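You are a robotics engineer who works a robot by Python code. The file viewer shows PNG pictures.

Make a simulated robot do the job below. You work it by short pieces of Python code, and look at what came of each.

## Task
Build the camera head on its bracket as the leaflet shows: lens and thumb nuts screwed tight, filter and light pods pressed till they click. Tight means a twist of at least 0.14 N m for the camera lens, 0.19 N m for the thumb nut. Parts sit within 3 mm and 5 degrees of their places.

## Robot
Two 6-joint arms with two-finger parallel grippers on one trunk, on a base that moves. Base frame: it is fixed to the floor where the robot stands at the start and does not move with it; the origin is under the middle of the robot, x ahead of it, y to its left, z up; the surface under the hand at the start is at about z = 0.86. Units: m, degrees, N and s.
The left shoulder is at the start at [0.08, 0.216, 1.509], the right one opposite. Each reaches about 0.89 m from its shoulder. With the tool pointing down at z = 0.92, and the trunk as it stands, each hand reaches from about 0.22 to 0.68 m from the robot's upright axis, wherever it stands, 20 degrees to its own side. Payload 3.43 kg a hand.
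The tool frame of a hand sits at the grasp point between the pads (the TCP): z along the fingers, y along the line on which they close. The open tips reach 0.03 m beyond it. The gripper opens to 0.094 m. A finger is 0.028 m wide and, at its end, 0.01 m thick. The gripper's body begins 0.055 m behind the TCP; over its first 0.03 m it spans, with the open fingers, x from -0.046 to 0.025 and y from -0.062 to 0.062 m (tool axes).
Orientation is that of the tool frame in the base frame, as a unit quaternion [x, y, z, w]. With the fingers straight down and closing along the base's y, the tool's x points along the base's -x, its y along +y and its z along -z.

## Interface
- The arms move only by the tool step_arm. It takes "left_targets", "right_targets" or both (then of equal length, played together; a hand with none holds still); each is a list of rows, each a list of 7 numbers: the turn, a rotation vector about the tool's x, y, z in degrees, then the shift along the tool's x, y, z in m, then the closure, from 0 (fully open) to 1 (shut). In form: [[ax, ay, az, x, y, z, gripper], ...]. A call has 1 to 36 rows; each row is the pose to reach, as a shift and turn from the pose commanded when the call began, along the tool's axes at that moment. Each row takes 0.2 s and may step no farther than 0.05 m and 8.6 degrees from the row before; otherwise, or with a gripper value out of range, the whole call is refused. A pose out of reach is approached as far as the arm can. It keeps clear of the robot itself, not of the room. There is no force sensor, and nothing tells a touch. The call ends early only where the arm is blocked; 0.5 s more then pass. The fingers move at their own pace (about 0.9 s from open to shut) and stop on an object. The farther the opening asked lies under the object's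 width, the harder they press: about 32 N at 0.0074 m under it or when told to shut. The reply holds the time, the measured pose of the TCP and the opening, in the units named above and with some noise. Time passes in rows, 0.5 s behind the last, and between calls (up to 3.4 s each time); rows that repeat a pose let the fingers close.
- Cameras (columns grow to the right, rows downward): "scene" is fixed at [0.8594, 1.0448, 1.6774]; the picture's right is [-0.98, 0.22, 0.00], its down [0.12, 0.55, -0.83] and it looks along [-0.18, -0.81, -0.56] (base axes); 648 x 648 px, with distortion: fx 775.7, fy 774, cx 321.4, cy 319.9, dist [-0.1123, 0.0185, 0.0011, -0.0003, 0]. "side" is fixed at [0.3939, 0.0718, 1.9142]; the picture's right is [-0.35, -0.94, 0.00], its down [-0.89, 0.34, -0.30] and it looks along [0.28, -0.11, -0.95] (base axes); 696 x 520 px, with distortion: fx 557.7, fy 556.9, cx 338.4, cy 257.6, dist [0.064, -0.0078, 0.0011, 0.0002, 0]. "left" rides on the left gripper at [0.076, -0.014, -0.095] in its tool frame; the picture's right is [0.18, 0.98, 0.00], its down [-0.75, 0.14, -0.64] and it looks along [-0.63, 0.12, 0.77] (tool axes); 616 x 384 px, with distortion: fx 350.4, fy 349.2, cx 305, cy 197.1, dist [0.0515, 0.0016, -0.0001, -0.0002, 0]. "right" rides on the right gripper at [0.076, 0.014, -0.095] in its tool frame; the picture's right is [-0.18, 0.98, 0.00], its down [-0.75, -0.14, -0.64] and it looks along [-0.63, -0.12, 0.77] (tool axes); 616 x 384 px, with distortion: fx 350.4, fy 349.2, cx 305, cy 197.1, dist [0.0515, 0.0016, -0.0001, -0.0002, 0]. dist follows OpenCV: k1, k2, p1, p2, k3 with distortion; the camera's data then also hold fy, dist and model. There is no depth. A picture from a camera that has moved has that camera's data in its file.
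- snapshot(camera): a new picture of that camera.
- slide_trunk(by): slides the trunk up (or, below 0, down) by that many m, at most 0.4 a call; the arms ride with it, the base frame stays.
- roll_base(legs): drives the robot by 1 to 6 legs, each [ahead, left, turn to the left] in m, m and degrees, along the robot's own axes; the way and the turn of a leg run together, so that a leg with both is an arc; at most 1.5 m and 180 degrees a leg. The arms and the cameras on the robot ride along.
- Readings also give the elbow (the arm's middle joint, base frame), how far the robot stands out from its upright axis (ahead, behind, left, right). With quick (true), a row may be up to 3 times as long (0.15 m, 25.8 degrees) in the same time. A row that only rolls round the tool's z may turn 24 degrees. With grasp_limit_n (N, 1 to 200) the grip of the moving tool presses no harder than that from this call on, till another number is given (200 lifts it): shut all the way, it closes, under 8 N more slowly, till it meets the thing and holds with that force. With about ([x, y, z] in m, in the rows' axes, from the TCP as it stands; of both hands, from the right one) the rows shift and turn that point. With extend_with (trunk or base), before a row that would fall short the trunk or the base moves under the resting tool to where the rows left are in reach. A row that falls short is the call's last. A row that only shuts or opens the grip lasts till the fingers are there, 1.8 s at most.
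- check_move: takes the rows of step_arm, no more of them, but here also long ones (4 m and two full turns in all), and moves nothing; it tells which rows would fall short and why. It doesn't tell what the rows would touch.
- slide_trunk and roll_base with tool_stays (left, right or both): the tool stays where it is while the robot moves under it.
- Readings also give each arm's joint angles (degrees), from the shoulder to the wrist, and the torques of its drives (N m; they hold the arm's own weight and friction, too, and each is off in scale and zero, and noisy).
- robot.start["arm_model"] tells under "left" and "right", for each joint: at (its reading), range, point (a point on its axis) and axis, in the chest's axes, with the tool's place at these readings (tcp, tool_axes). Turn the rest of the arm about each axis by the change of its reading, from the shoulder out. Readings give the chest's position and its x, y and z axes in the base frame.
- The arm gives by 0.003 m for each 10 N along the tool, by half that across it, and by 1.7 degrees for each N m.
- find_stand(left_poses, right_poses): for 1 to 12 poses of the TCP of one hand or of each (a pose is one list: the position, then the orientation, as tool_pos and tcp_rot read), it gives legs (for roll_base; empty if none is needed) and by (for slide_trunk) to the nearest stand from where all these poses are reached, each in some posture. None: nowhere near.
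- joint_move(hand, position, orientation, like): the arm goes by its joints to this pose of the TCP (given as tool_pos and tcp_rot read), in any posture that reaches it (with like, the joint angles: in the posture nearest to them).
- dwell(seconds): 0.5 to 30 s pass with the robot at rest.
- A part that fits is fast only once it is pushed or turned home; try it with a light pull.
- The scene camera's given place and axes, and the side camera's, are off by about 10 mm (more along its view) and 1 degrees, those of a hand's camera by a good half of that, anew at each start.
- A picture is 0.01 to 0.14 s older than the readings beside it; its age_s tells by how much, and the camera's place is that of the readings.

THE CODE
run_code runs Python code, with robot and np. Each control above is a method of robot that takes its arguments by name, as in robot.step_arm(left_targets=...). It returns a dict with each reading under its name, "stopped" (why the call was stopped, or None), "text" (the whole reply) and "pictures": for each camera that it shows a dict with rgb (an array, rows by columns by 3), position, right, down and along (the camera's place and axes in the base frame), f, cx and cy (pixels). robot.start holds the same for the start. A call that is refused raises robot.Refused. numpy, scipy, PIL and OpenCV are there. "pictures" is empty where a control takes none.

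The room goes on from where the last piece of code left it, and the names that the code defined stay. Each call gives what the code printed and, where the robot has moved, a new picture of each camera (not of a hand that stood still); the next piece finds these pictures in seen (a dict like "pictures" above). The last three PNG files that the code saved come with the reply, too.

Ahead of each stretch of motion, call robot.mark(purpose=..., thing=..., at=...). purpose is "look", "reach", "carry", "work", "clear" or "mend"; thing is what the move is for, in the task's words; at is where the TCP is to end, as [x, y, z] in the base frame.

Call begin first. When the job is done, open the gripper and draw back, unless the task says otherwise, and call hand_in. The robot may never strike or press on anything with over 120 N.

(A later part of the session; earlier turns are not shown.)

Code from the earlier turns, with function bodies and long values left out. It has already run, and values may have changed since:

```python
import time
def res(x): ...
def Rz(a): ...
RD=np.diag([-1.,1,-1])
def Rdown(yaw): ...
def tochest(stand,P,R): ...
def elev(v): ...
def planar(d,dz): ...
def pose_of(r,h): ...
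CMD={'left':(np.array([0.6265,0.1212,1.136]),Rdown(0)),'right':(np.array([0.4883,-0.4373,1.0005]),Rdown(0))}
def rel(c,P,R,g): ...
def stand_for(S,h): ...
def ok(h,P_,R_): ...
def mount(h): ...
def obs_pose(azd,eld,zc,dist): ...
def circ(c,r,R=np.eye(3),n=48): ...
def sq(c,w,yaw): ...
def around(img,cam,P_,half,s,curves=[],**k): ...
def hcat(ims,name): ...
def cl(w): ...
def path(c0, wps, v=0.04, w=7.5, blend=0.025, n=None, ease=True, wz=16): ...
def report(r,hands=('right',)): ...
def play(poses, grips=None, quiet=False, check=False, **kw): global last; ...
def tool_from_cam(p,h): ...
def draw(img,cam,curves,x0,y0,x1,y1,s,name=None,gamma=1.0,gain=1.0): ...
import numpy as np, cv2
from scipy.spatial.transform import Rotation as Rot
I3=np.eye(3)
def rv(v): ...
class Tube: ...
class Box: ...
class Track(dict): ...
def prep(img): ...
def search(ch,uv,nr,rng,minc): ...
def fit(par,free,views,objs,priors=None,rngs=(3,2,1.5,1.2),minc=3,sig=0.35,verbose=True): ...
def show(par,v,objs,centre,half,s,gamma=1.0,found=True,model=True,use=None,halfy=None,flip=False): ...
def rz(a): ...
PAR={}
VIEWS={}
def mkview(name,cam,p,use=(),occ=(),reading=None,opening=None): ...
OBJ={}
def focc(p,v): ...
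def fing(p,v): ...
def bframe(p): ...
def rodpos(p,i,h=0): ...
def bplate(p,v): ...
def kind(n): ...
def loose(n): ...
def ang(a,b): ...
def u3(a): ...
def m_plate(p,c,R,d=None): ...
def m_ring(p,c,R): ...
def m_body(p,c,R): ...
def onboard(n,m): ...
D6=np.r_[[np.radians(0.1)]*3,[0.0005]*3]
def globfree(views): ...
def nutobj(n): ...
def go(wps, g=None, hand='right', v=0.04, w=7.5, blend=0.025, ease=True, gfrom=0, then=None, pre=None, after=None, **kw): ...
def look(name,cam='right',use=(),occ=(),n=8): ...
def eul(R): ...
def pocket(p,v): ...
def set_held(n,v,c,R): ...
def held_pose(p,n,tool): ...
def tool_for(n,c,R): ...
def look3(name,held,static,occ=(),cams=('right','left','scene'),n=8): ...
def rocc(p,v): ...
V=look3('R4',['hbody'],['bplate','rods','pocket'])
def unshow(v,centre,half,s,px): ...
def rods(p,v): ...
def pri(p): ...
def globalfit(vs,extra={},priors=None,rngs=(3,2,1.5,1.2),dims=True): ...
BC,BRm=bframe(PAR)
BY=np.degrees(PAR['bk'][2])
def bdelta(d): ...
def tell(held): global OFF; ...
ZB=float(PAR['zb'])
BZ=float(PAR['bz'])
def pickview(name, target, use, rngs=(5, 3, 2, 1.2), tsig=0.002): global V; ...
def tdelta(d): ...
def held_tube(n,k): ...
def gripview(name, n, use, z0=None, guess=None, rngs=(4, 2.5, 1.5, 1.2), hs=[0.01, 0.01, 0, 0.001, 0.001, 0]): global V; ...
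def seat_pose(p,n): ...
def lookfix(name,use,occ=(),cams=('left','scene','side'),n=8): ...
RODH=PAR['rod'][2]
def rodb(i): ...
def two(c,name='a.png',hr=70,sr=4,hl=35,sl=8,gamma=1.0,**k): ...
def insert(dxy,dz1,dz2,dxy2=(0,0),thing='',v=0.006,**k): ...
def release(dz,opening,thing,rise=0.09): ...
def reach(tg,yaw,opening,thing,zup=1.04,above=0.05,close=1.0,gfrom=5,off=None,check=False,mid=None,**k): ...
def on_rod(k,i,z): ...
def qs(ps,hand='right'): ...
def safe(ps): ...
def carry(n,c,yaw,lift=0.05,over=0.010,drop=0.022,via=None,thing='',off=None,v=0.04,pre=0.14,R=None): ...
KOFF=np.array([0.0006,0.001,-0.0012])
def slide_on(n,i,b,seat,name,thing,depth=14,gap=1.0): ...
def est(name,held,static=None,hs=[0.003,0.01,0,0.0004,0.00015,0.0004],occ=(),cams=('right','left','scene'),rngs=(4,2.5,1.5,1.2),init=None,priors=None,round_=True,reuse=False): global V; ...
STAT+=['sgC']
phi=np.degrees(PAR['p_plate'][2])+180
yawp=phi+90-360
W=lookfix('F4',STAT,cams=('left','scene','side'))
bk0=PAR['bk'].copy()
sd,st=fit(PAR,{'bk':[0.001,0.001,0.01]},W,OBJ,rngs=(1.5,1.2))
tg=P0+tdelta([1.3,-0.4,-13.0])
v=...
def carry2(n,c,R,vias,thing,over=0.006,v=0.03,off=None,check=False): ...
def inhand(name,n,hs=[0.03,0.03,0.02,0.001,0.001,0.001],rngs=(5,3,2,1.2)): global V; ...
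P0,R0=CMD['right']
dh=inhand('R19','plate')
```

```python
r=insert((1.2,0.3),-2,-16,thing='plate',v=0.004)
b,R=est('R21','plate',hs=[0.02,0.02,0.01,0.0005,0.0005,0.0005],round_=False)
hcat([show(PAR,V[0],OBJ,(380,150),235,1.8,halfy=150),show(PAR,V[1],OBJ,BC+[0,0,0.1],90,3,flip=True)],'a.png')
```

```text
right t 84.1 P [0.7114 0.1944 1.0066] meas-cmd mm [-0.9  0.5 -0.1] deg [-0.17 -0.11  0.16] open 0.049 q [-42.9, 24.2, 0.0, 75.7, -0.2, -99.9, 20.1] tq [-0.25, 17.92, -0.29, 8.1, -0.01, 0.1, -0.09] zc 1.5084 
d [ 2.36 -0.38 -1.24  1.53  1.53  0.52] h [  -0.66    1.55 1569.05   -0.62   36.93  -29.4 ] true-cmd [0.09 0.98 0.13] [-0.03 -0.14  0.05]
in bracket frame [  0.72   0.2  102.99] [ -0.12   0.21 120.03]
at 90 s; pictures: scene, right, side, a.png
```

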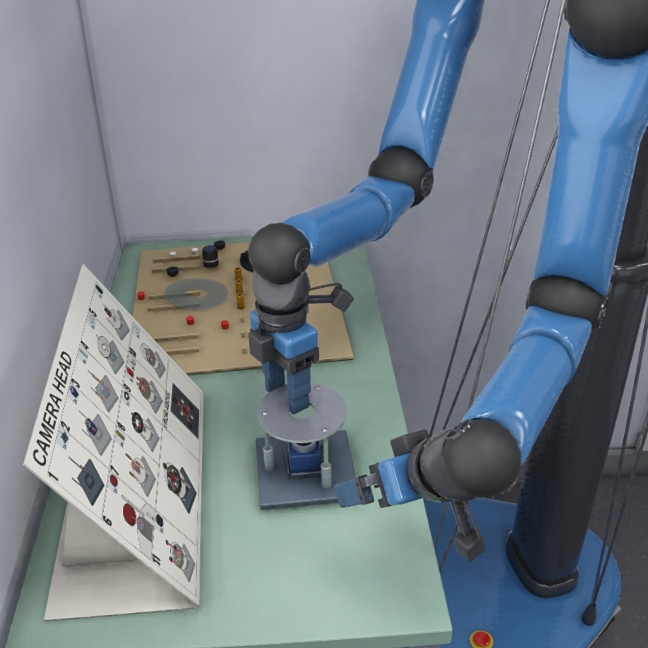

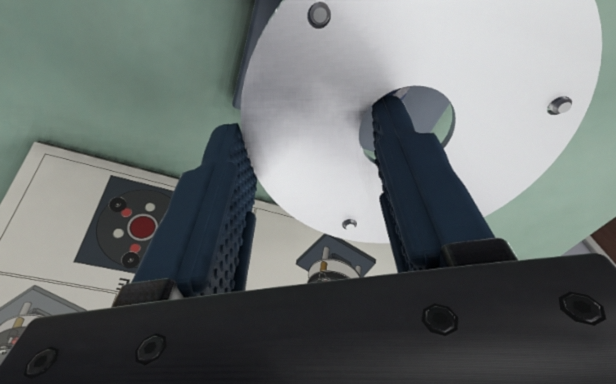

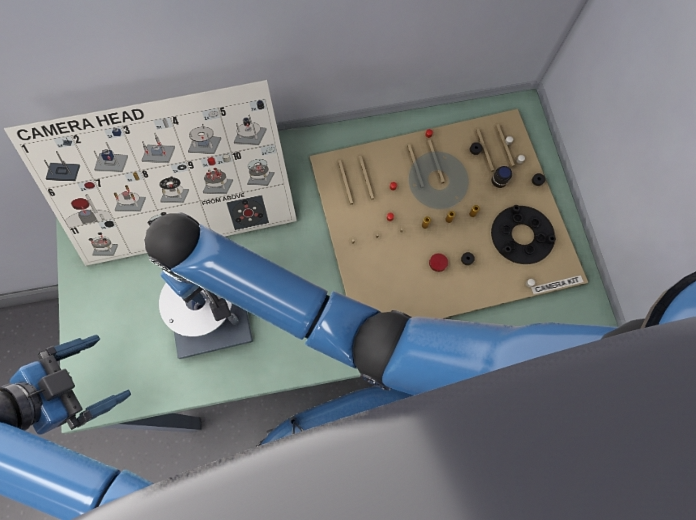

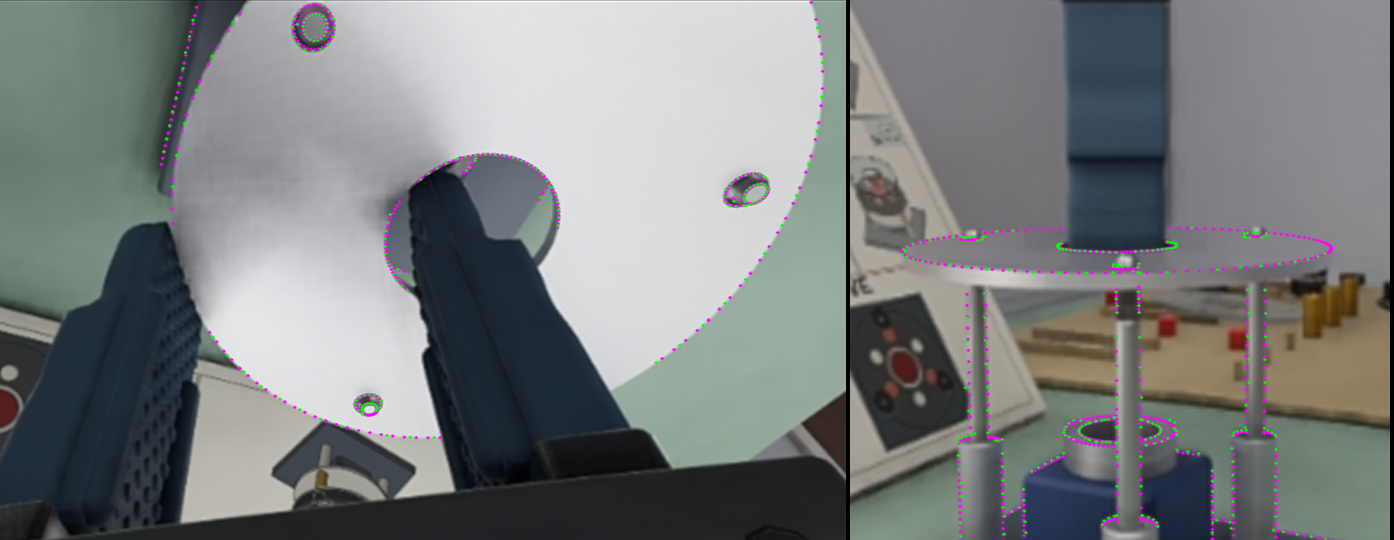

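```python
P0,R0=CMD['right']; tg=P0+bdelta([-0.6,-0.2,-51.2])
robot.mark(purpose='carry',thing='plate',at=list(tg))
r=go([(P0+bdelta([-0.6,-0.2,-6]),R0),(tg,R0)],v=0.01,blend=0.003)
b,R=est('R22','plate',hs=[0.02,0.02,0.01,0.0005,0.0005,0.0005],round_=False)
hcat([show(PAR,V[0],OBJ,(380,150),235,1.8,halfy=150),show(PAR,V[1],OBJ,BC+[0,0,0.06],90,3,flip=True)],'a.png')
```

```text
right t 92.4 P [0.7115 0.1937 0.9551] meas-cmd mm [-0.2 -0.1 -0.4] deg [-0.19  0.01  0.16] open 0.049 q [-42.9, 24.5, 0.0, 66.1, -0.2, -90.6, 20.1] tq [0.28, 17.92, 0.06, 7.24, -0.17, 0.26, -0.01] zc 1.5084 
d [ 2.43 -0.97 -0.2   1.76  1.06 -0.32] h [  -0.68    1.68 1568.84   -0.65   36.89  -29.37] true-cmd [ 0.55  1.08 -0.34] [ 0.02 -0.12  0.07]
in bracket frame [ 0.53  0.13 51.38] [ -0.12   0.16 120.04]
at 99 s; pictures: scene, right, side, a.png
```

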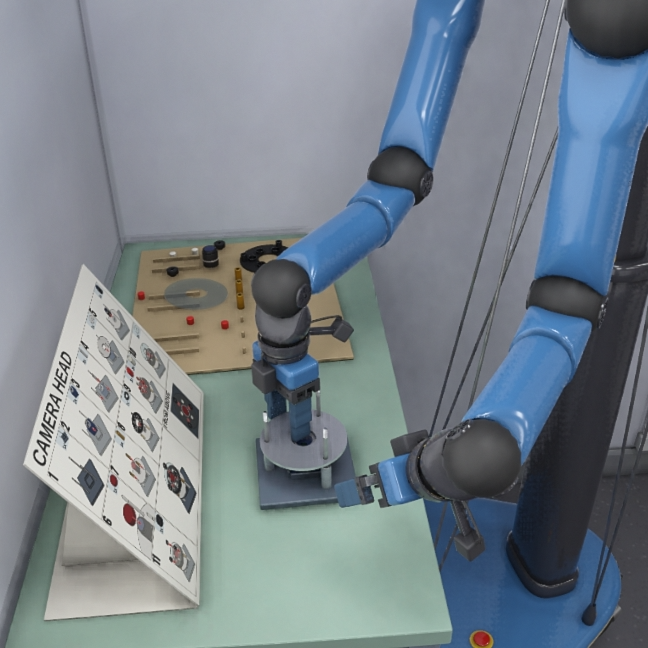

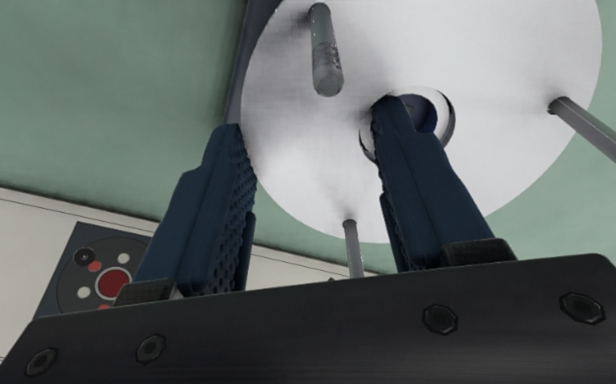

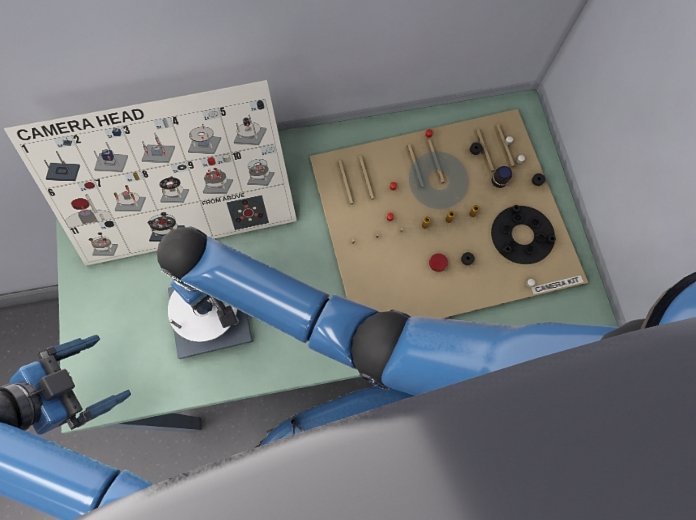

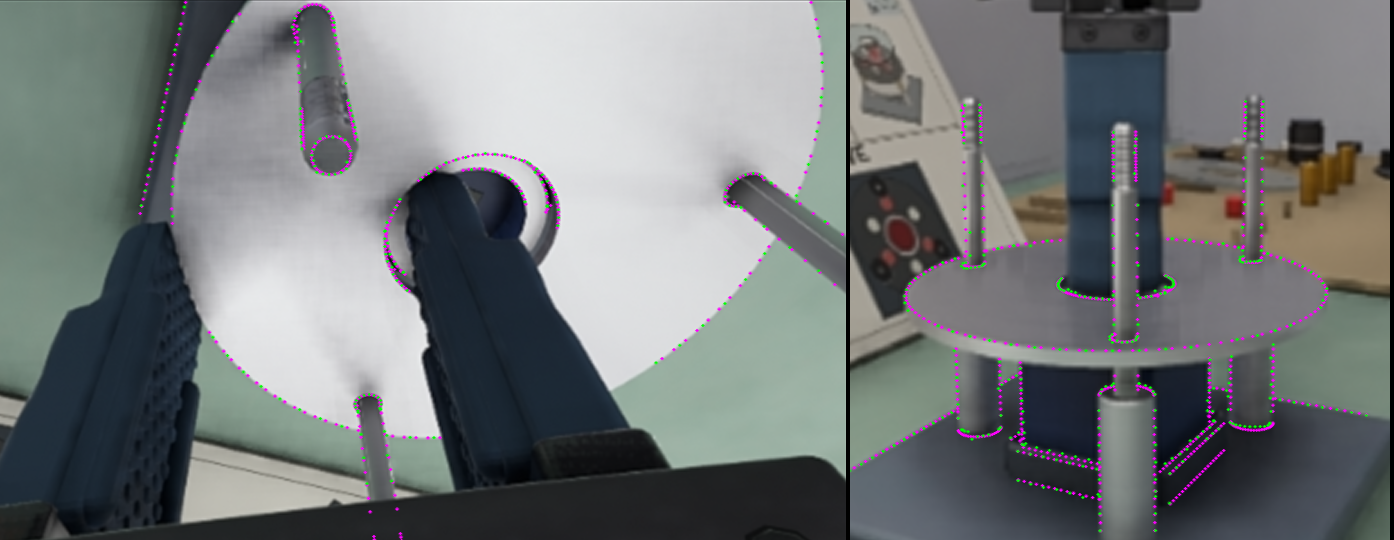

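```python
release(0,0.058,'plate')
PAR['s_plate']=np.array([0,0,np.radians(120),0,0,0.040])
OBJ['splate']=lambda p,v:m_plate(p,*seat_pose(p,'plate'))
V=look3('R23',['splate'],STAT); PAR['d_R23']=np.r_[0,0,0,V[0]['meas'][0]*0+VIEWS['R22']['tool'](PAR)[0]-V[0]['meas'][0]]
sd,st=fit(PAR,{'d_R23':D6*1.5,'s_plate':[0.02,0.02,0.01,0.0005,0.0005,0.002]},V,OBJ,rngs=(4,2.5,1.5,1.2)); print(PAR['s_plate']*1000)
hcat([show(PAR,V[0],OBJ,(380,150),235,1.8,halfy=150),show(PAR,V[1],OBJ,BC+[0,0,0.06],90,3,flip=True)],'a.png')
l=np.array([*PAR['xy_lens'],ZB+0.02])
hcat([show(PAR,VIEWS['scene1'],OBJ,l,20,10,0.6,model=False,found=False),show(PAR,VIEWS['side0'],OBJ,l,20,10,0.6,model=False,found=False),show(PAR,V[1],OBJ,l,20,10,0.6,model=False,found=False,flip=True)],'b.png')
```

```text
[  -2.1605   -5.6328 2096.1626    0.29      0.1332   40.7414]
at 100 s; pictures: scene, right, side, a.png, b.png
```

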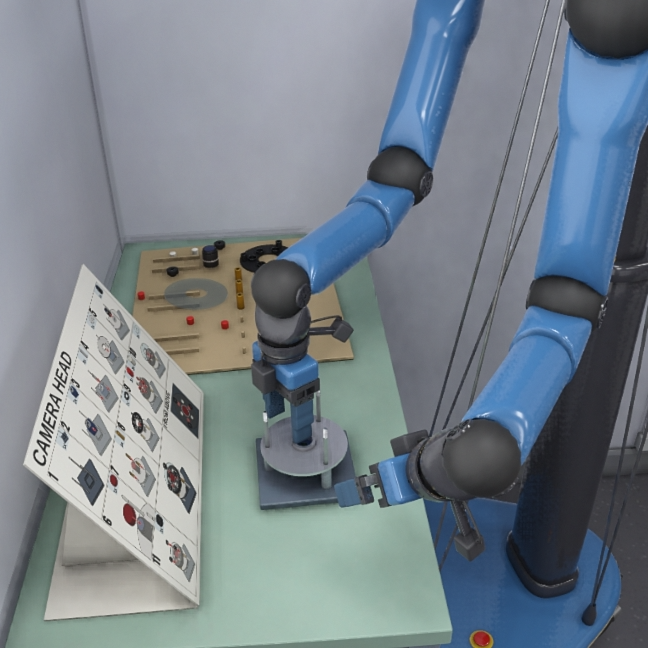

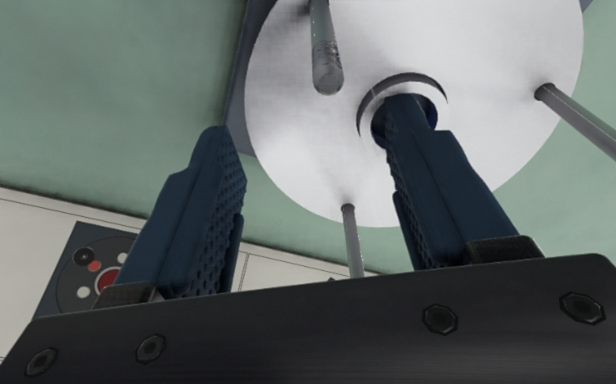

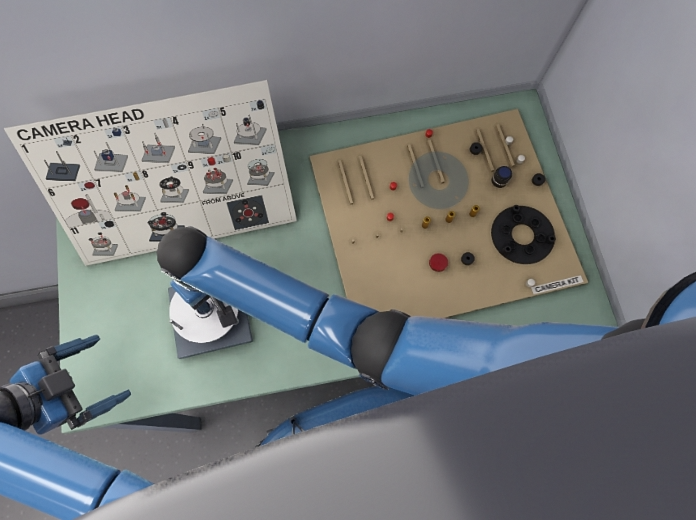

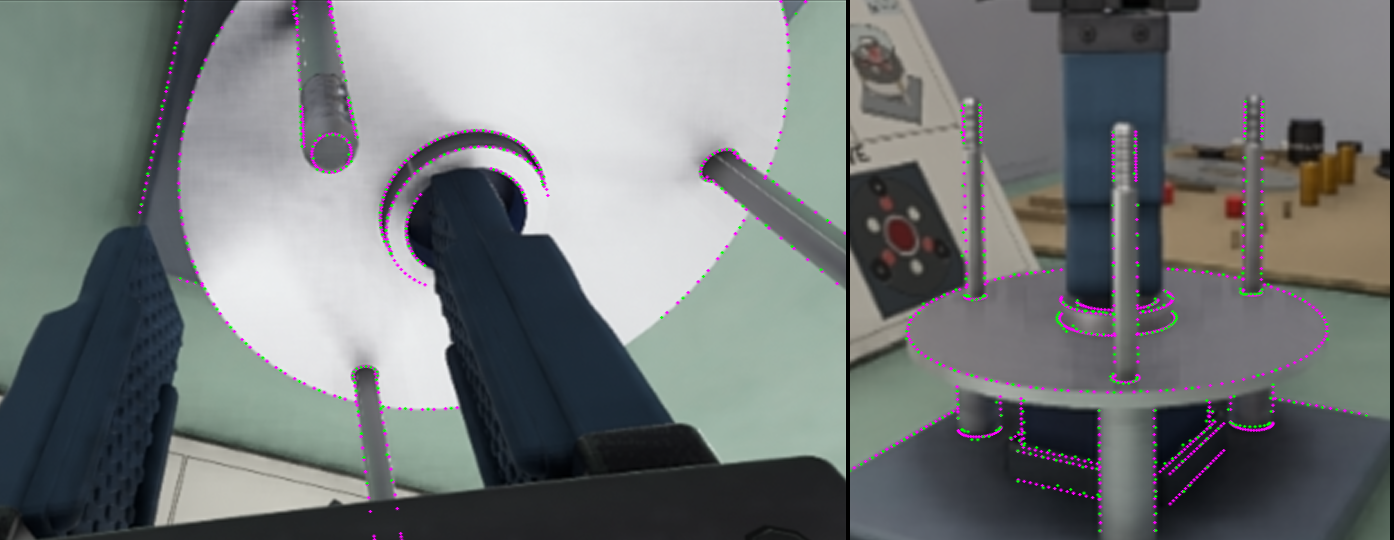

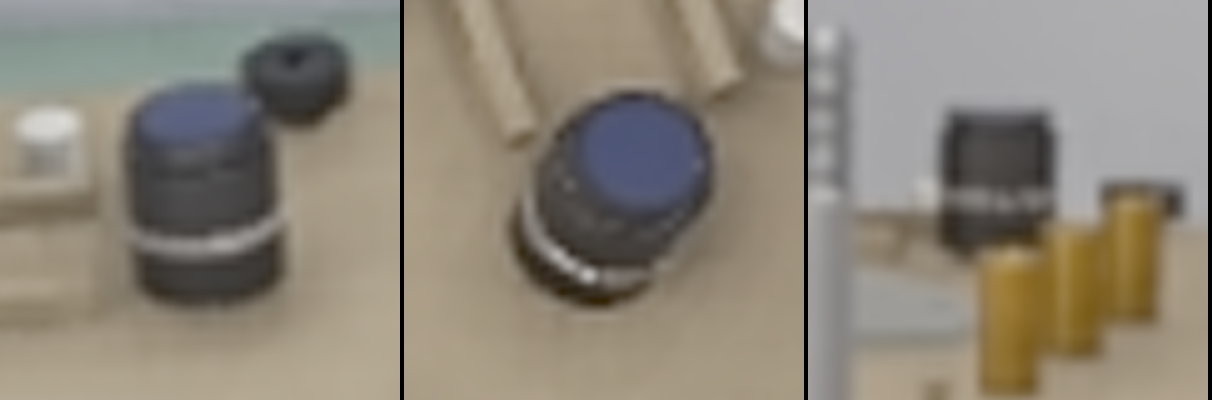

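```python
STAT+=['splate']
BOFF=np.array([0.0004,0.0008,-0.0005])
tg=np.array([*PAR['xy_lens'],ZB+0.03+0.018])
r=reach(tg,75,0.050,'lens',zup=1.028,above=0.045,close=None,gfrom=3)
v=pickview('R24','lens',['lens','n2','n3','w2','w3','b1','b2','b3','ring','r2','r3'])
hcat([show(PAR,v,OBJ,(308,140),90,4,0.6),show(PAR,v,OBJ,(308,140),90,4,0.5,model=False,found=False)],'a.png')
```

```text
right t 105.3 P [ 0.7553 -0.4113  0.9152] meas-cmd mm [ 0.2 -1.  -2.5] deg [ 0.09  0.07 -0.11] open 0.0499 q [32.5, 23.1, 0.0, 61.1, 0.0, -84.3, -107.3] tq [-0.79, 16.83, 0.21, 7.48, 0.03, 0.05, 0.04] zc 1.5084 
d [ 3.43 -0.39 -0.21  0.3   1.44 -0.11] true-cmd [-0.27  0.68 -2.11] [ 0.24  0.02 -0.16] target [ 0.7549 -0.4096] in hand [ -0.16  -0.13 -46.39]
[('lens', 28, np.float64(0.42)), ('w2', 24, np.float64(0.94)), ('w3', 37, np.float64(0.19)), ('ring', 94, np.float64(0.35))]
at 105 s; pictures: scene, right, side, a.png
```

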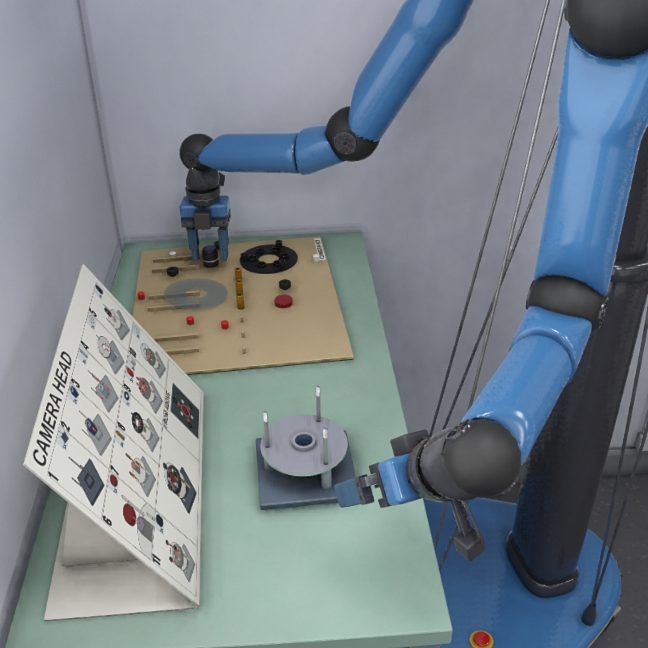

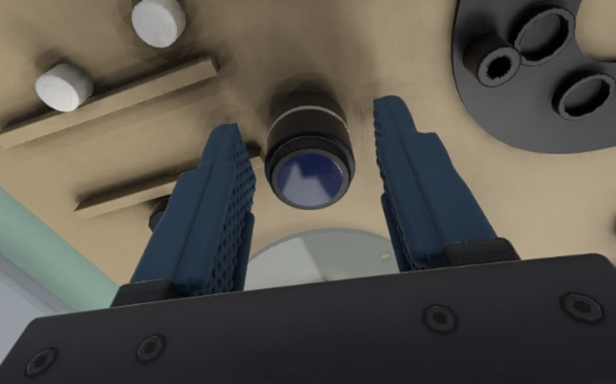

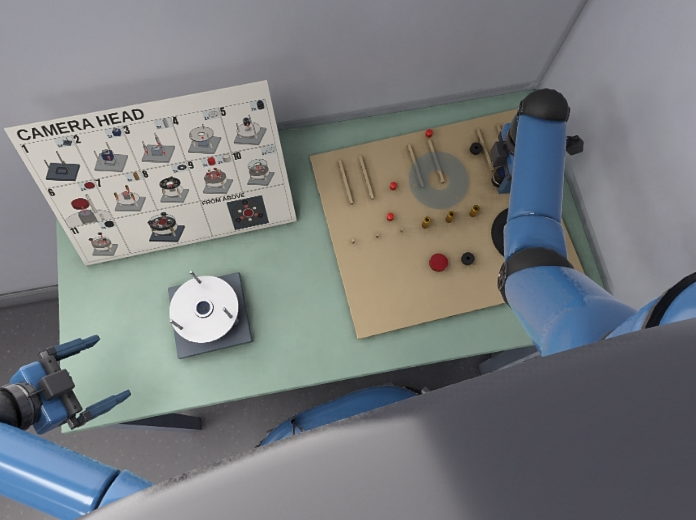

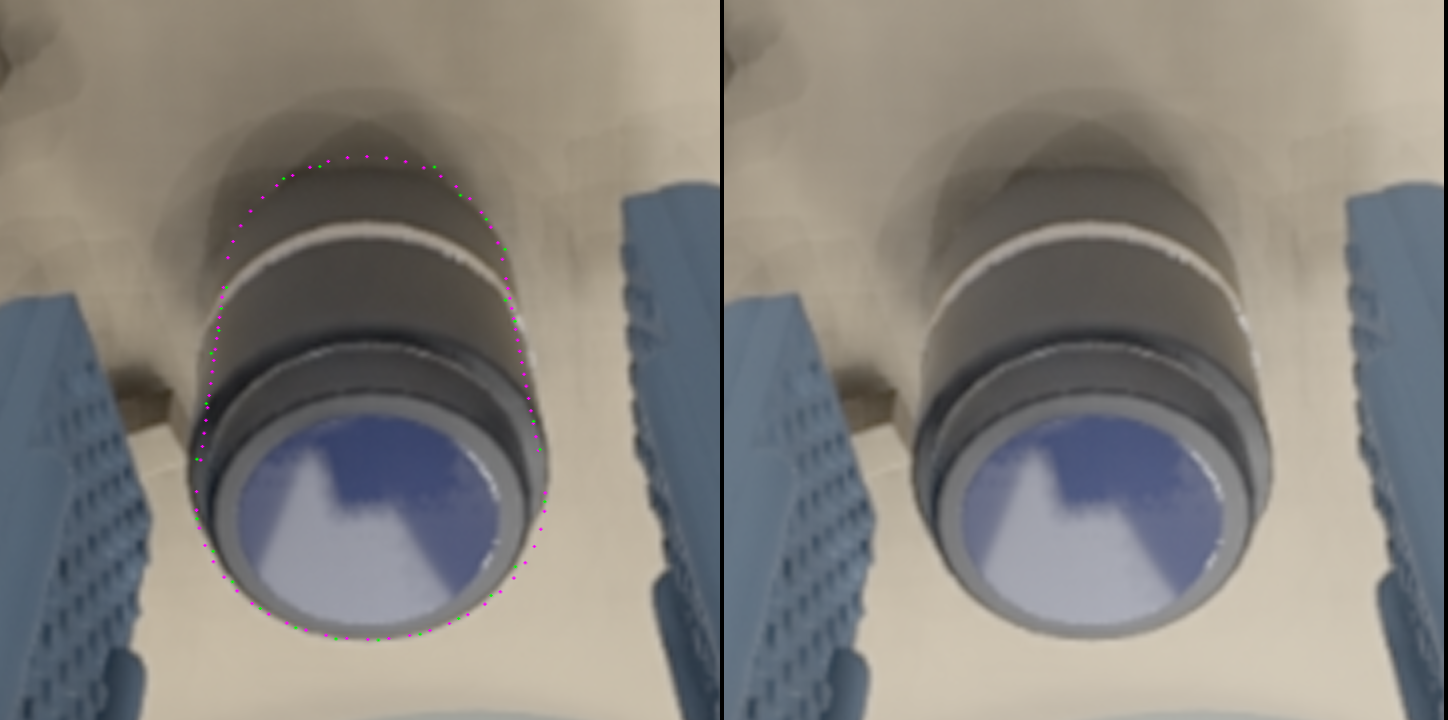

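```python
PAR['dim_lens']=np.array([0.0143,0.012,0.041,0.0168,0.035,0.017,0.015,0.0156,0.005])
def m_lens(p,c,R,near=True):
    rt_,rg,h,rb,zb1,zb0,zs,rl,zl=p['dim_lens']; U=lambda z:c+R@[0,0,z]
    return [Tube(U(zb1),rt_,h-zb1,0,R,e='ts' if near else 'Ts',n=36),Tube(U(h),rg,1e-6,0,R,e='t' if near else '',n=36,occ=False),
            Tube(U(zb0),rb,zb1-zb0,0,R,e='Tsb',n=30),Tube(U(zl),rl,zb0-zl,0,R,e='s' if near else 'sb',n=18),Tube(U(0),0.0125,zl,0,R,e='')]
OBJ['lens']=lambda p,v:m_lens(p,np.array([*p['xy_lens'],float(p['zb'])]),I3,v['kind']=='right')
vv=[dict(VIEWS[k],use=['lens']) for k in ('scene1','side0','L2')]+[VIEWS['R24']]
sd,st=fit(PAR,{'dim_lens':[0.001,0.001,0.001,0.001,0.001,0.001,0,0.001,0.001],'xy_lens':0.001,'d_R24':(np.zeros(6),D6*1.5)},vv,OBJ,rngs=(3,2,1.5,1.2)); print(PAR['dim_lens']*1000,PAR['xy_lens'])
def stat(k):
    v=dict(VIEWS[k]); held=[u for u in v['use'] if u.startswith('h')]
    v['use']=[u for u in v['use'] if u not in held]; v['occ']=list(v['occ'])+held; return v
base=['scene1','side0','side1','L0','R0','L1','R1','L2','R2','L0f','L1f','L2f','R0f','R1f','R2f']
vs=[VIEWS[k] for k in base]+[stat(k) for k in ('R3','R4','R5','R6','R8','R10','R11','R12','R13b','R14','R15','R16b','R17','R24')]+[VIEWS[k] for k in ('R22','R22L','R23','R23L','R23S')]
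for k in ('R6','R17','R24'):
    v=dict(VIEWS[k]); v.update(name=k+'f',use=['fing'],occ=[]); vs.append(v)
old={k:np.array(v) for k,v in PAR.items()}
t=time.time()
D6=np.r_[[np.radians(0.1)]*3,[0.0006]*3]
fr,sd,st=globalfit(vs,{'s_body':[0.003,0.003,0.01,0.0005,0.0005,0.0005],'s_plate':[0.005,0.005,0.005,0.0005,0.0005,0.0005],'h_plate':[0.005,0.005,0.005,0.0005,0.0005,0.0005],'rtop':[0.0002,0,0],'dim_lens':[0.0005]*6+[0,0.0005,0.0005],'rod':([0.052,0.003,0.110],[0.00003,0.0001,0.001])},rngs=(2,1.5,1.2)); print(time.time()-t)
for k in fr:
    if k[:2] in('x_','s_') or k in('bk','bz','zb','rod','rtop','pock','fing','bdim') or k.startswith('dim'): print(k,np.round(PAR[k]*1000,2),'chg',np.round((PAR[k]-old[k])*1000,2))
for k in fr:
    if k[:2]=='d_': print(k,np.round(PAR[k]*1000,1))
hcat([show(PAR,VIEWS['R24'],OBJ,(308,140),75,3,0.6),show(PAR,VIEWS['R24'],OBJ,(530,75),75,3,0.6),show(PAR,VIEWS['R24'],OBJ,(100,75),75,3,0.6)],'a.png')
```

```text
[14.4312 12.5883 40.4232 16.3219 34.9443 16.5885 15.     15.5067  3.5665] [ 0.7553 -0.4093]
24.536436319351196
x_scene [ 9.01  5.9  29.98  3.95 -5.66 12.52] chg [-0.65 -0.6   0.2   0.83 -0.54  1.98]
x_side [ 6.   -0.31 -0.89 -6.2  -1.26 -3.11] chg [ 0.88 -0.3  -0.36  1.09  1.18  2.19]
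x_left [ 5.86  7.74  7.84 -1.53 -3.13  3.76] chg [ 0.64 -0.14 -0.8  -0.1  -0.17  1.35]
x_right [ 0.38  1.26  1.85 -1.79  1.09  5.44] chg [-0.13 -0.54 -0.46  0.15 -0.14  0.92]
bk [ 696.52  227.49 -128.82] chg [-0.38 -1.06  0.33]
bz 873.38 chg -0.96
zb 868.19 chg -1.0
dim_g [ 6.97  3.43 40.08] chg [ 0.01 -0.01  0.09]
dim_b [ 6.79  3.32 29.85] chg [-0.03  0.28  0.12]
dim_n [11.99  3.13 13.61  4.83] chg [-0.02 -0.    0.03  0.04]
dim_r [ 6.58  0.   11.96] chg [-0.06  0.    0.61]
dim_w [ 6.95  0.   11.69] chg [ 0.04  0.   -0.05]
dim_filt [17.61  0.    8.91] chg [-0.07  0.    0.37]
dim_lens [14.4  12.54 40.44 16.28 34.96 16.6  15.   15.3   3.35] chg [-0.03 -0.04  0.01 -0.04  0.02  0.01  0.   -0.21 -0.22]
dim_plate [61.96 17.67  3.81  3.43] chg [-0.12  0.07  0.09  0.07]
dim_ring [61.89 22.01  2.62  6.78  3.57 15.61] chg [-0.03 -0.03  0.01  0.    0.4   0.12]
dim_sock [34.03  9.    7.15  5.39] chg [-0.    0.    0.12 -0.03]
dim_body [21.7  39.26  2.43 16.83 12.58 10.6 ] chg [ 0.02  0.36  0.53 -0.04 -0.03 -0.34]
bdim [69.8 10.   1.5] chg [-0.05  0.    0.  ]
rod [ 51.98   2.88 109.86] chg [-0.09 -0.05  0.14]
rtop [ 2.01  2.78 16.  ] chg [-0.  0.  0.]
pock [23.29  2.96  8.76  1.  ] chg [ 0.04 -0.07  0.04  0.  ]
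fing [14.06 29.98  0.69  0.8 ] chg [-0.08 -0.03 -0.31  0.  ]
s_body [ 1.35  2.05 -3.    0.39 -0.04  0.83] chg [ 0.5   1.69  7.45 -0.01 -0.13  0.22]
s_plate [  -1.71   -3.22 2097.83    0.44    0.15   40.71] chg [ 0.45  2.41  1.67  0.15  0.01 -0.03]
d_L0 [ 0.2  0.5 -1.7  0.1 -0.  -1.1]
d_R0 [ 1.3  1.8  1.2 -0.6 -0.3 -0.7]
d_L1 [-0.2  0.2 -0.9 -0.6 -0.7 -0.2]
d_R1 [-0.2 -0.3 -1.3 -0.8 -0.3  0.3]
d_L2 [ 0.7 -2.3 -0.1 -1.2 -0.9 -0.7]
d_R2 [ 1.  -0.  -0.3  0.3 -0.7 -0.8]
d_R3 [-0.9 -1.4 -0.6  0.1 -0.4  0.3]
d_R4 [ 0.  -0.  -0.7  0.   0.2  0.3]
d_R5 [ 1.5  1.6 -0.  -0.3  0.4  0.8]
d_R6 [-0.1  0.3  0.7 -0.1  0.7  0.2]
d_R8 [-1.4  0.2  0.4  0.8  0.1  0.6]
d_R10 [-1.6 -1.1  1.   0.2  0.3  0.7]
d_R11 [ 0.4 -0.2 -0.1 -0.1  0.4  0.8]
d_R12 [ 0.7  1.7 -0.   0.1  0.3 -0.1]
d_R13b [-0.4  0.3 -1.1  0.5 -0.4  0.8]
d_R14 [-1.4 -0.2 -0.8  0.   0.4  0.2]
d_R15 [ 0.2 -0.3  0.1 -0.2  0.7  0.3]
d_R16b [-2.8  1.3 -0.  -0.1  0.2  0.4]
d_R17 [-0.7  0.9  0.8 -0.2 -0.3 -0.1]
d_R24 [ 1.1  0.8 -1.   0.1  0.9 -0.6]
d_R22 [ 1.7 -1.3  1.2  1.1 -0.1 -0.7]
d_R23 [ 1.5 -0.9  0.8  1.1 -0.1 -0.7]
at 105 s; pictures: a.png
```

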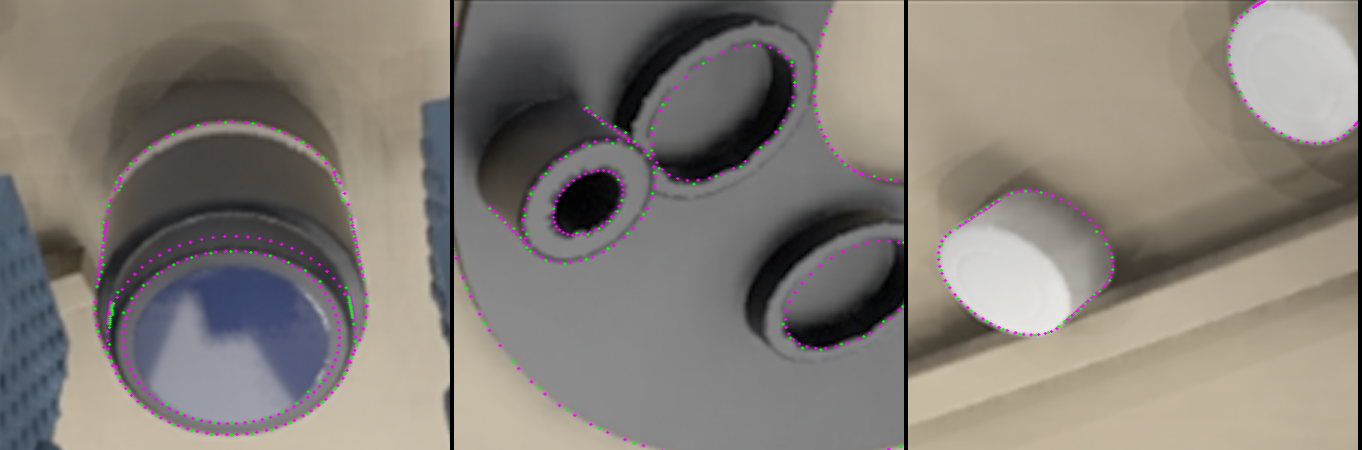

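```python
def sync():
    global BC,BRm,BY,ZB,BZ,RODH
    BC,BRm=bframe(PAR); BY=np.degrees(PAR['bk'][2]); ZB=float(PAR['zb']); BZ=float(PAR['bz']); RODH=PAR['rod'][2]
sync(); RDO=np.array([0.0002,0.0002,0.0003]); KOFF=np.array([0.0,0.0005,-0.001]); BOFF=np.array([0.0,0.0002,-0.0012])
def m_lens(p,c,R,near=True):
    rt_,rg,h,rb,zb1,zb0,zs,rl,zl=p['dim_lens']; U=lambda z:c+R@[0,0,z]
    return [Tube(U(zb1),rt_,h-zb1,0,R,e='t' if near else 'T',n=36),Tube(U(h),rg,1e-6,0,R,e='t' if near else '',n=36,occ=False),
            Tube(U(zb0),rb,zb1-zb0,0,R,e='sb',n=30),Tube(U(zl),rl,zb0-zl,0,R,e='s' if near else 'sb',n=18),Tube(U(0),0.0125,zl,0,R,e='')]
PAR['dim_lens'][:3]=[0.0133,0.0113,0.0425]
v=VIEWS['R24']
sd,st=fit(PAR,{'dim_lens':[0.001,0.001,0.001,0.0005,0,0.001,0,0.001,0.001],'xy_lens':0.001},[dict(VIEWS[k],use=['lens']) for k in ('scene1','side0','L2')]+[v],OBJ,rngs=(2,1.5,1.2)); print(PAR['dim_lens']*1000,PAR['xy_lens'],[(s[1],s[2],round(s[3],2)) for s in st])
P_,R_=v['tool'](PAR); print('in hand',(np.array([*PAR['xy_lens'],ZB])-P_)@(R_@RD)*1000,(P_-CMD['right'][0])*1000)
l=np.array([*PAR['xy_lens'],ZB+0.02])
hcat([show(PAR,v,OBJ,(308,150),70,4,0.6),show(PAR,VIEWS['scene1'],OBJ,l,20,10,0.6),show(PAR,VIEWS['side0'],OBJ,l,20,10,0.6)],'a.png')
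```

```text
[13.3916 11.1964 41.9098 16.2531 34.9607 16.574  15.     15.2067  3.1944] [ 0.7551 -0.4096] [('lens', 72, np.float64(0.11)), ('lens', 66, np.float64(0.3)), ('lens', 71, np.float64(0.4)), ('lens', 109, np.float64(0.27)), ('w2', 27, np.float64(0.11)), ('w3', 37, np.float64(0.17)), ('ring', 108, np.float64(0.31))]
in hand [  0.5534  -0.3796 -46.9475] [-0.4914  0.1567 -2.5565]
at 105 s; pictures: a.png
```

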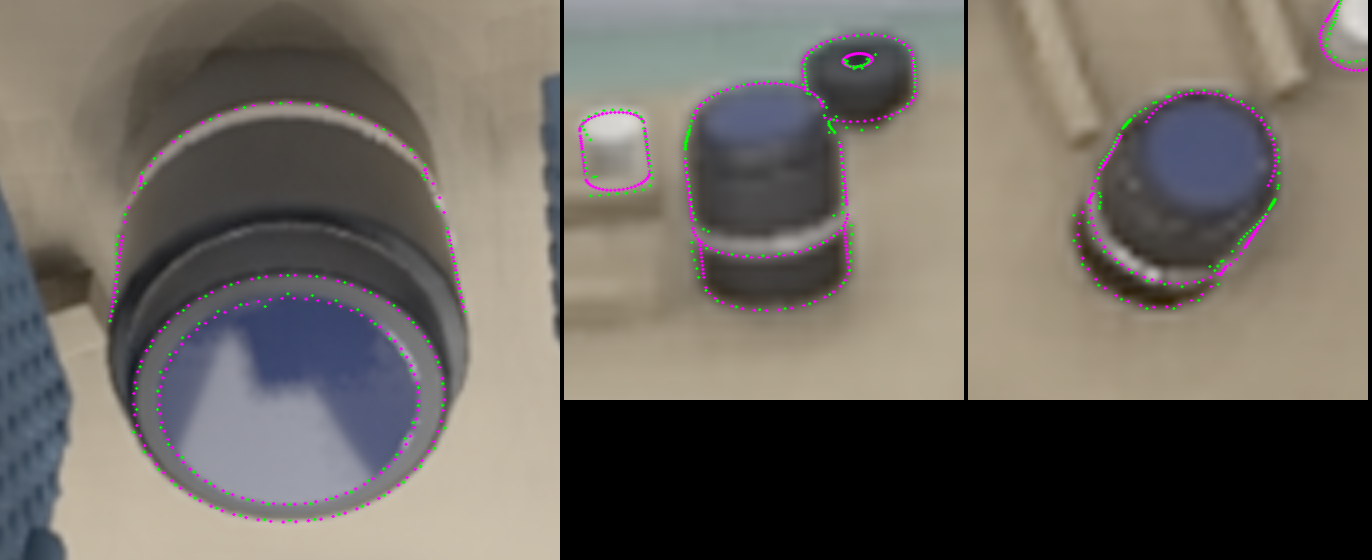

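```python
P0,R0=CMD['right']
r=go([(P0+tdelta([0.4,-0.3,0]),R0)],then=1.0,ease=False,grasp_limit_n=12)
OBJ['hlens']=lambda p,v:m_lens(p,*held_pose(p,'lens',VIEWS[v['via']]['tool'](p)),v['kind']=='right')
v=gripview('R25','lens',['w2','w3','ring'],hs=[0.003,0.003,0,0.001,0.0003,0],guess=[0,0,0,0.0002,0,-0.047],rngs=(2.5,1.5,1.2))
MOUNT_C=np.array([0.39,-0.04,0.83+39.26+10.6])
def carry3(n,c,yaw,thing,lift=0.05,zover=1.04,v=0.04,off=None,side=None,fin=0.012,check=False,pre=0.14):
    # over the rods at zover, then straight down; the yaw is wound the long way if need be
    Rt=Rdown(yaw); Pt=np.array(c)-Rt@RD@PAR['h_'+n][3:]-(KOFF if off is None else off); P0,R0=CMD['right']
    y0=eul(R0@RD)[2]; j7=last['right_joint angles'][6]+last['right_joint angles'][0]; y0=y0+360*np.round((-j7-y0)/360)
    d=Pt-P0; d[2]=0; d/=np.linalg.norm(d); p1=Pt-d*pre; p1[2]=zover-0.004
    a=P0+[0,0,lift]; mid=(a+p1)/2; top=np.array([Pt[0],Pt[1],zover]); f=Pt+[0,0,fin]
    L=np.linalg.norm(p1-a); fr_=L/(L+pre)
    wps=[(a,R0),(mid,Rdown(y0+(yaw-y0)*fr_/2)),(p1,Rdown(y0+(yaw-y0)*fr_)),(top,Rt),(f,Rt)]
    ps=path(CMD['right'],wps,v=v,w=8.3,blend=0.022)+path((f,Rt),[(Pt,Rt)],v=0.006,ease=False)
    safe(ps)
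    if check: return len(ps),play({'right':ps},check=True)
    robot.mark(purpose='carry',thing=thing,at=[float(x) for x in Pt])
    return play({'right':ps})
r=carry3('lens',BC+bdelta(MOUNT_C+[0,0,6]),211,'lens',lift=0.055)
OFF=KOFF.copy()
b,R=est('R26','lens',hs=[0.003,0.005,0,0.0004,0.0002,0.0004]); print(b-MOUNT_C)
two(BC+[0,0,0.07],hr=110,sr=2.5,hl=45,sl=6.1,gamma=0.7)
```

```text
right t 107.6 P [ 0.7558 -0.4099  0.9155] meas-cmd mm [ 0.3  0.  -2.2] deg [ 0.09  0.07 -0.11] open 0.032 q [32.5, 23.3, 0.0, 60.9, 0.0, -84.3, -107.3] tq [-0.53, 17.01, -0.09, 6.51, -0.02, 0.11, 0.01] zc 1.5084 
d [ 0.91  1.51 -0.36  0.18  0.24 -0.79] true-cmd [-0.36 -0.42 -2.2 ] [ 0.15  0.17 -0.21] h [ -1.26   1.37   0.     0.7    0.03 -47.31] [('hlens', 88, 0.21), ('w2', 27, 0.08), ('w3', 39, 0.15), ('ring', 107, 0.23)]
right t 112.7 P [0.6969 0.2272 0.978 ] meas-cmd mm [-0.6 -0.1 -0.4] deg [-0.08 -0.14 -0.04] open 0.032 q [-46.8, 26.8, 0.0, 66.5, -0.1, -93.3, -164.2] tq [-0.38, 17.43, 0.12, 7.76, -0.06, -0.06, -0.02] zc 1.5084 
d [-0.06  0.76 -1.5  -0.1   0.7  -0.08] h [  0.15  -8.82   0.     0.76   0.03 -47.22] true-cmd [-1.15  0.83 -0.76] [-0.05 -0.04 -0.1 ]
in bracket frame [-0.81  0.07 57.02] [   0.07   -0.5  -141.72]
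[-1.196   0.1069  6.3261]
at 113 s; pictures: scene, right, side, a.png
```

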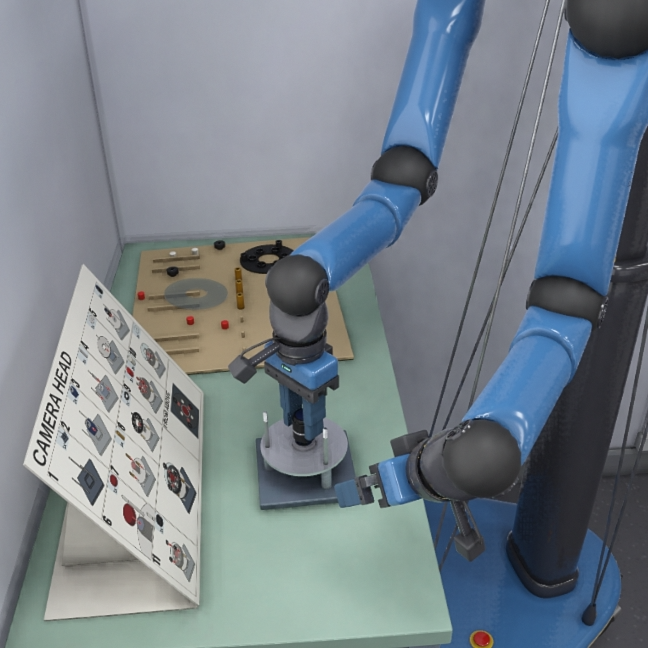

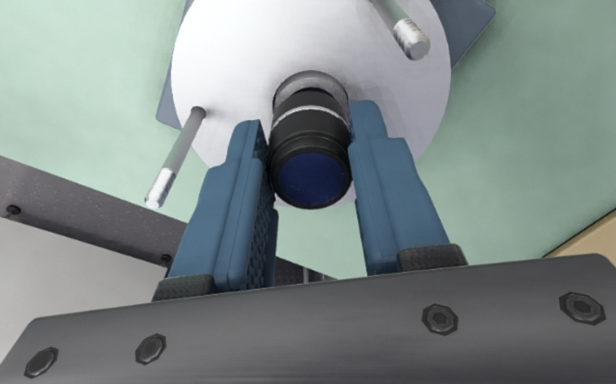

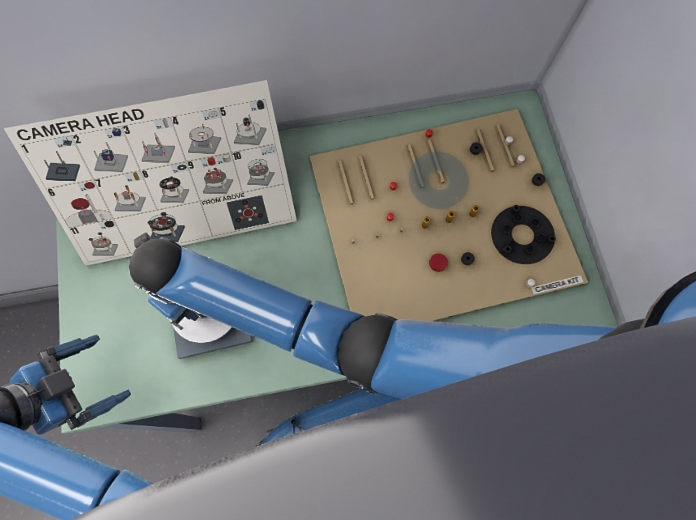

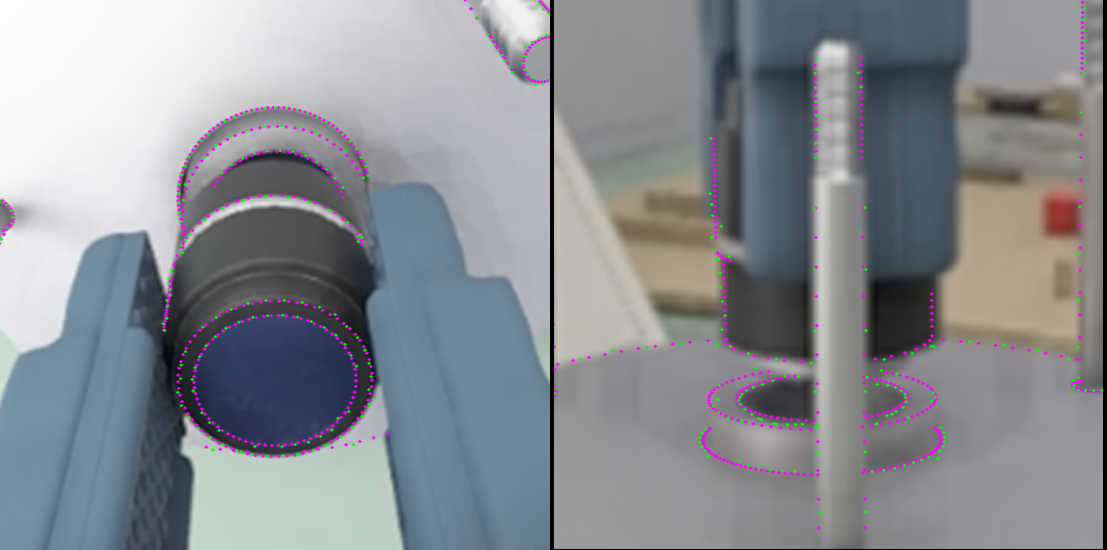

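```python
PAR['dim_lens'][7]=0.0159; PAR['dim_lens'][8]=0.0038
r=insert((1.3,0.0),-2,-8.3,thing='lens',v=0.003)
b,R=est('R27','lens',hs=[0.003,0.005,0,0.0004,0.0002,0.0006]); print(b-MOUNT_C)
two(BC+[0,0,0.065],hr=110,sr=2.5,hl=45,sl=6.1,gamma=0.7)
```

```text
right t 113.8 P [0.699  0.2283 0.9696] meas-cmd mm [ 0.2  1.2 -0.5] deg [-0.14  0.08 -0.04] open 0.032 q [-46.6, 27.3, 0.0, 64.3, 0.0, -91.8, -164.4] tq [0.82, 17.98, 0.44, 6.46, -0.47, 0.58, -0.07] zc 1.5085 
d [ 3.39 -0.89 -0.54 -1.14  0.19  0.42] h [ -0.12 -12.79   0.     1.05  -0.01 -47.42] true-cmd [-0.53  0.93  0.29] [ 0.03  0.07 -0.08]
in bracket frame [ 0.75  0.15 49.57] [  -0.07   -0.77 -141.7 ]
[ 0.3565  0.1852 -1.1202]
at 114 s; pictures: scene, right, side, a.png
```

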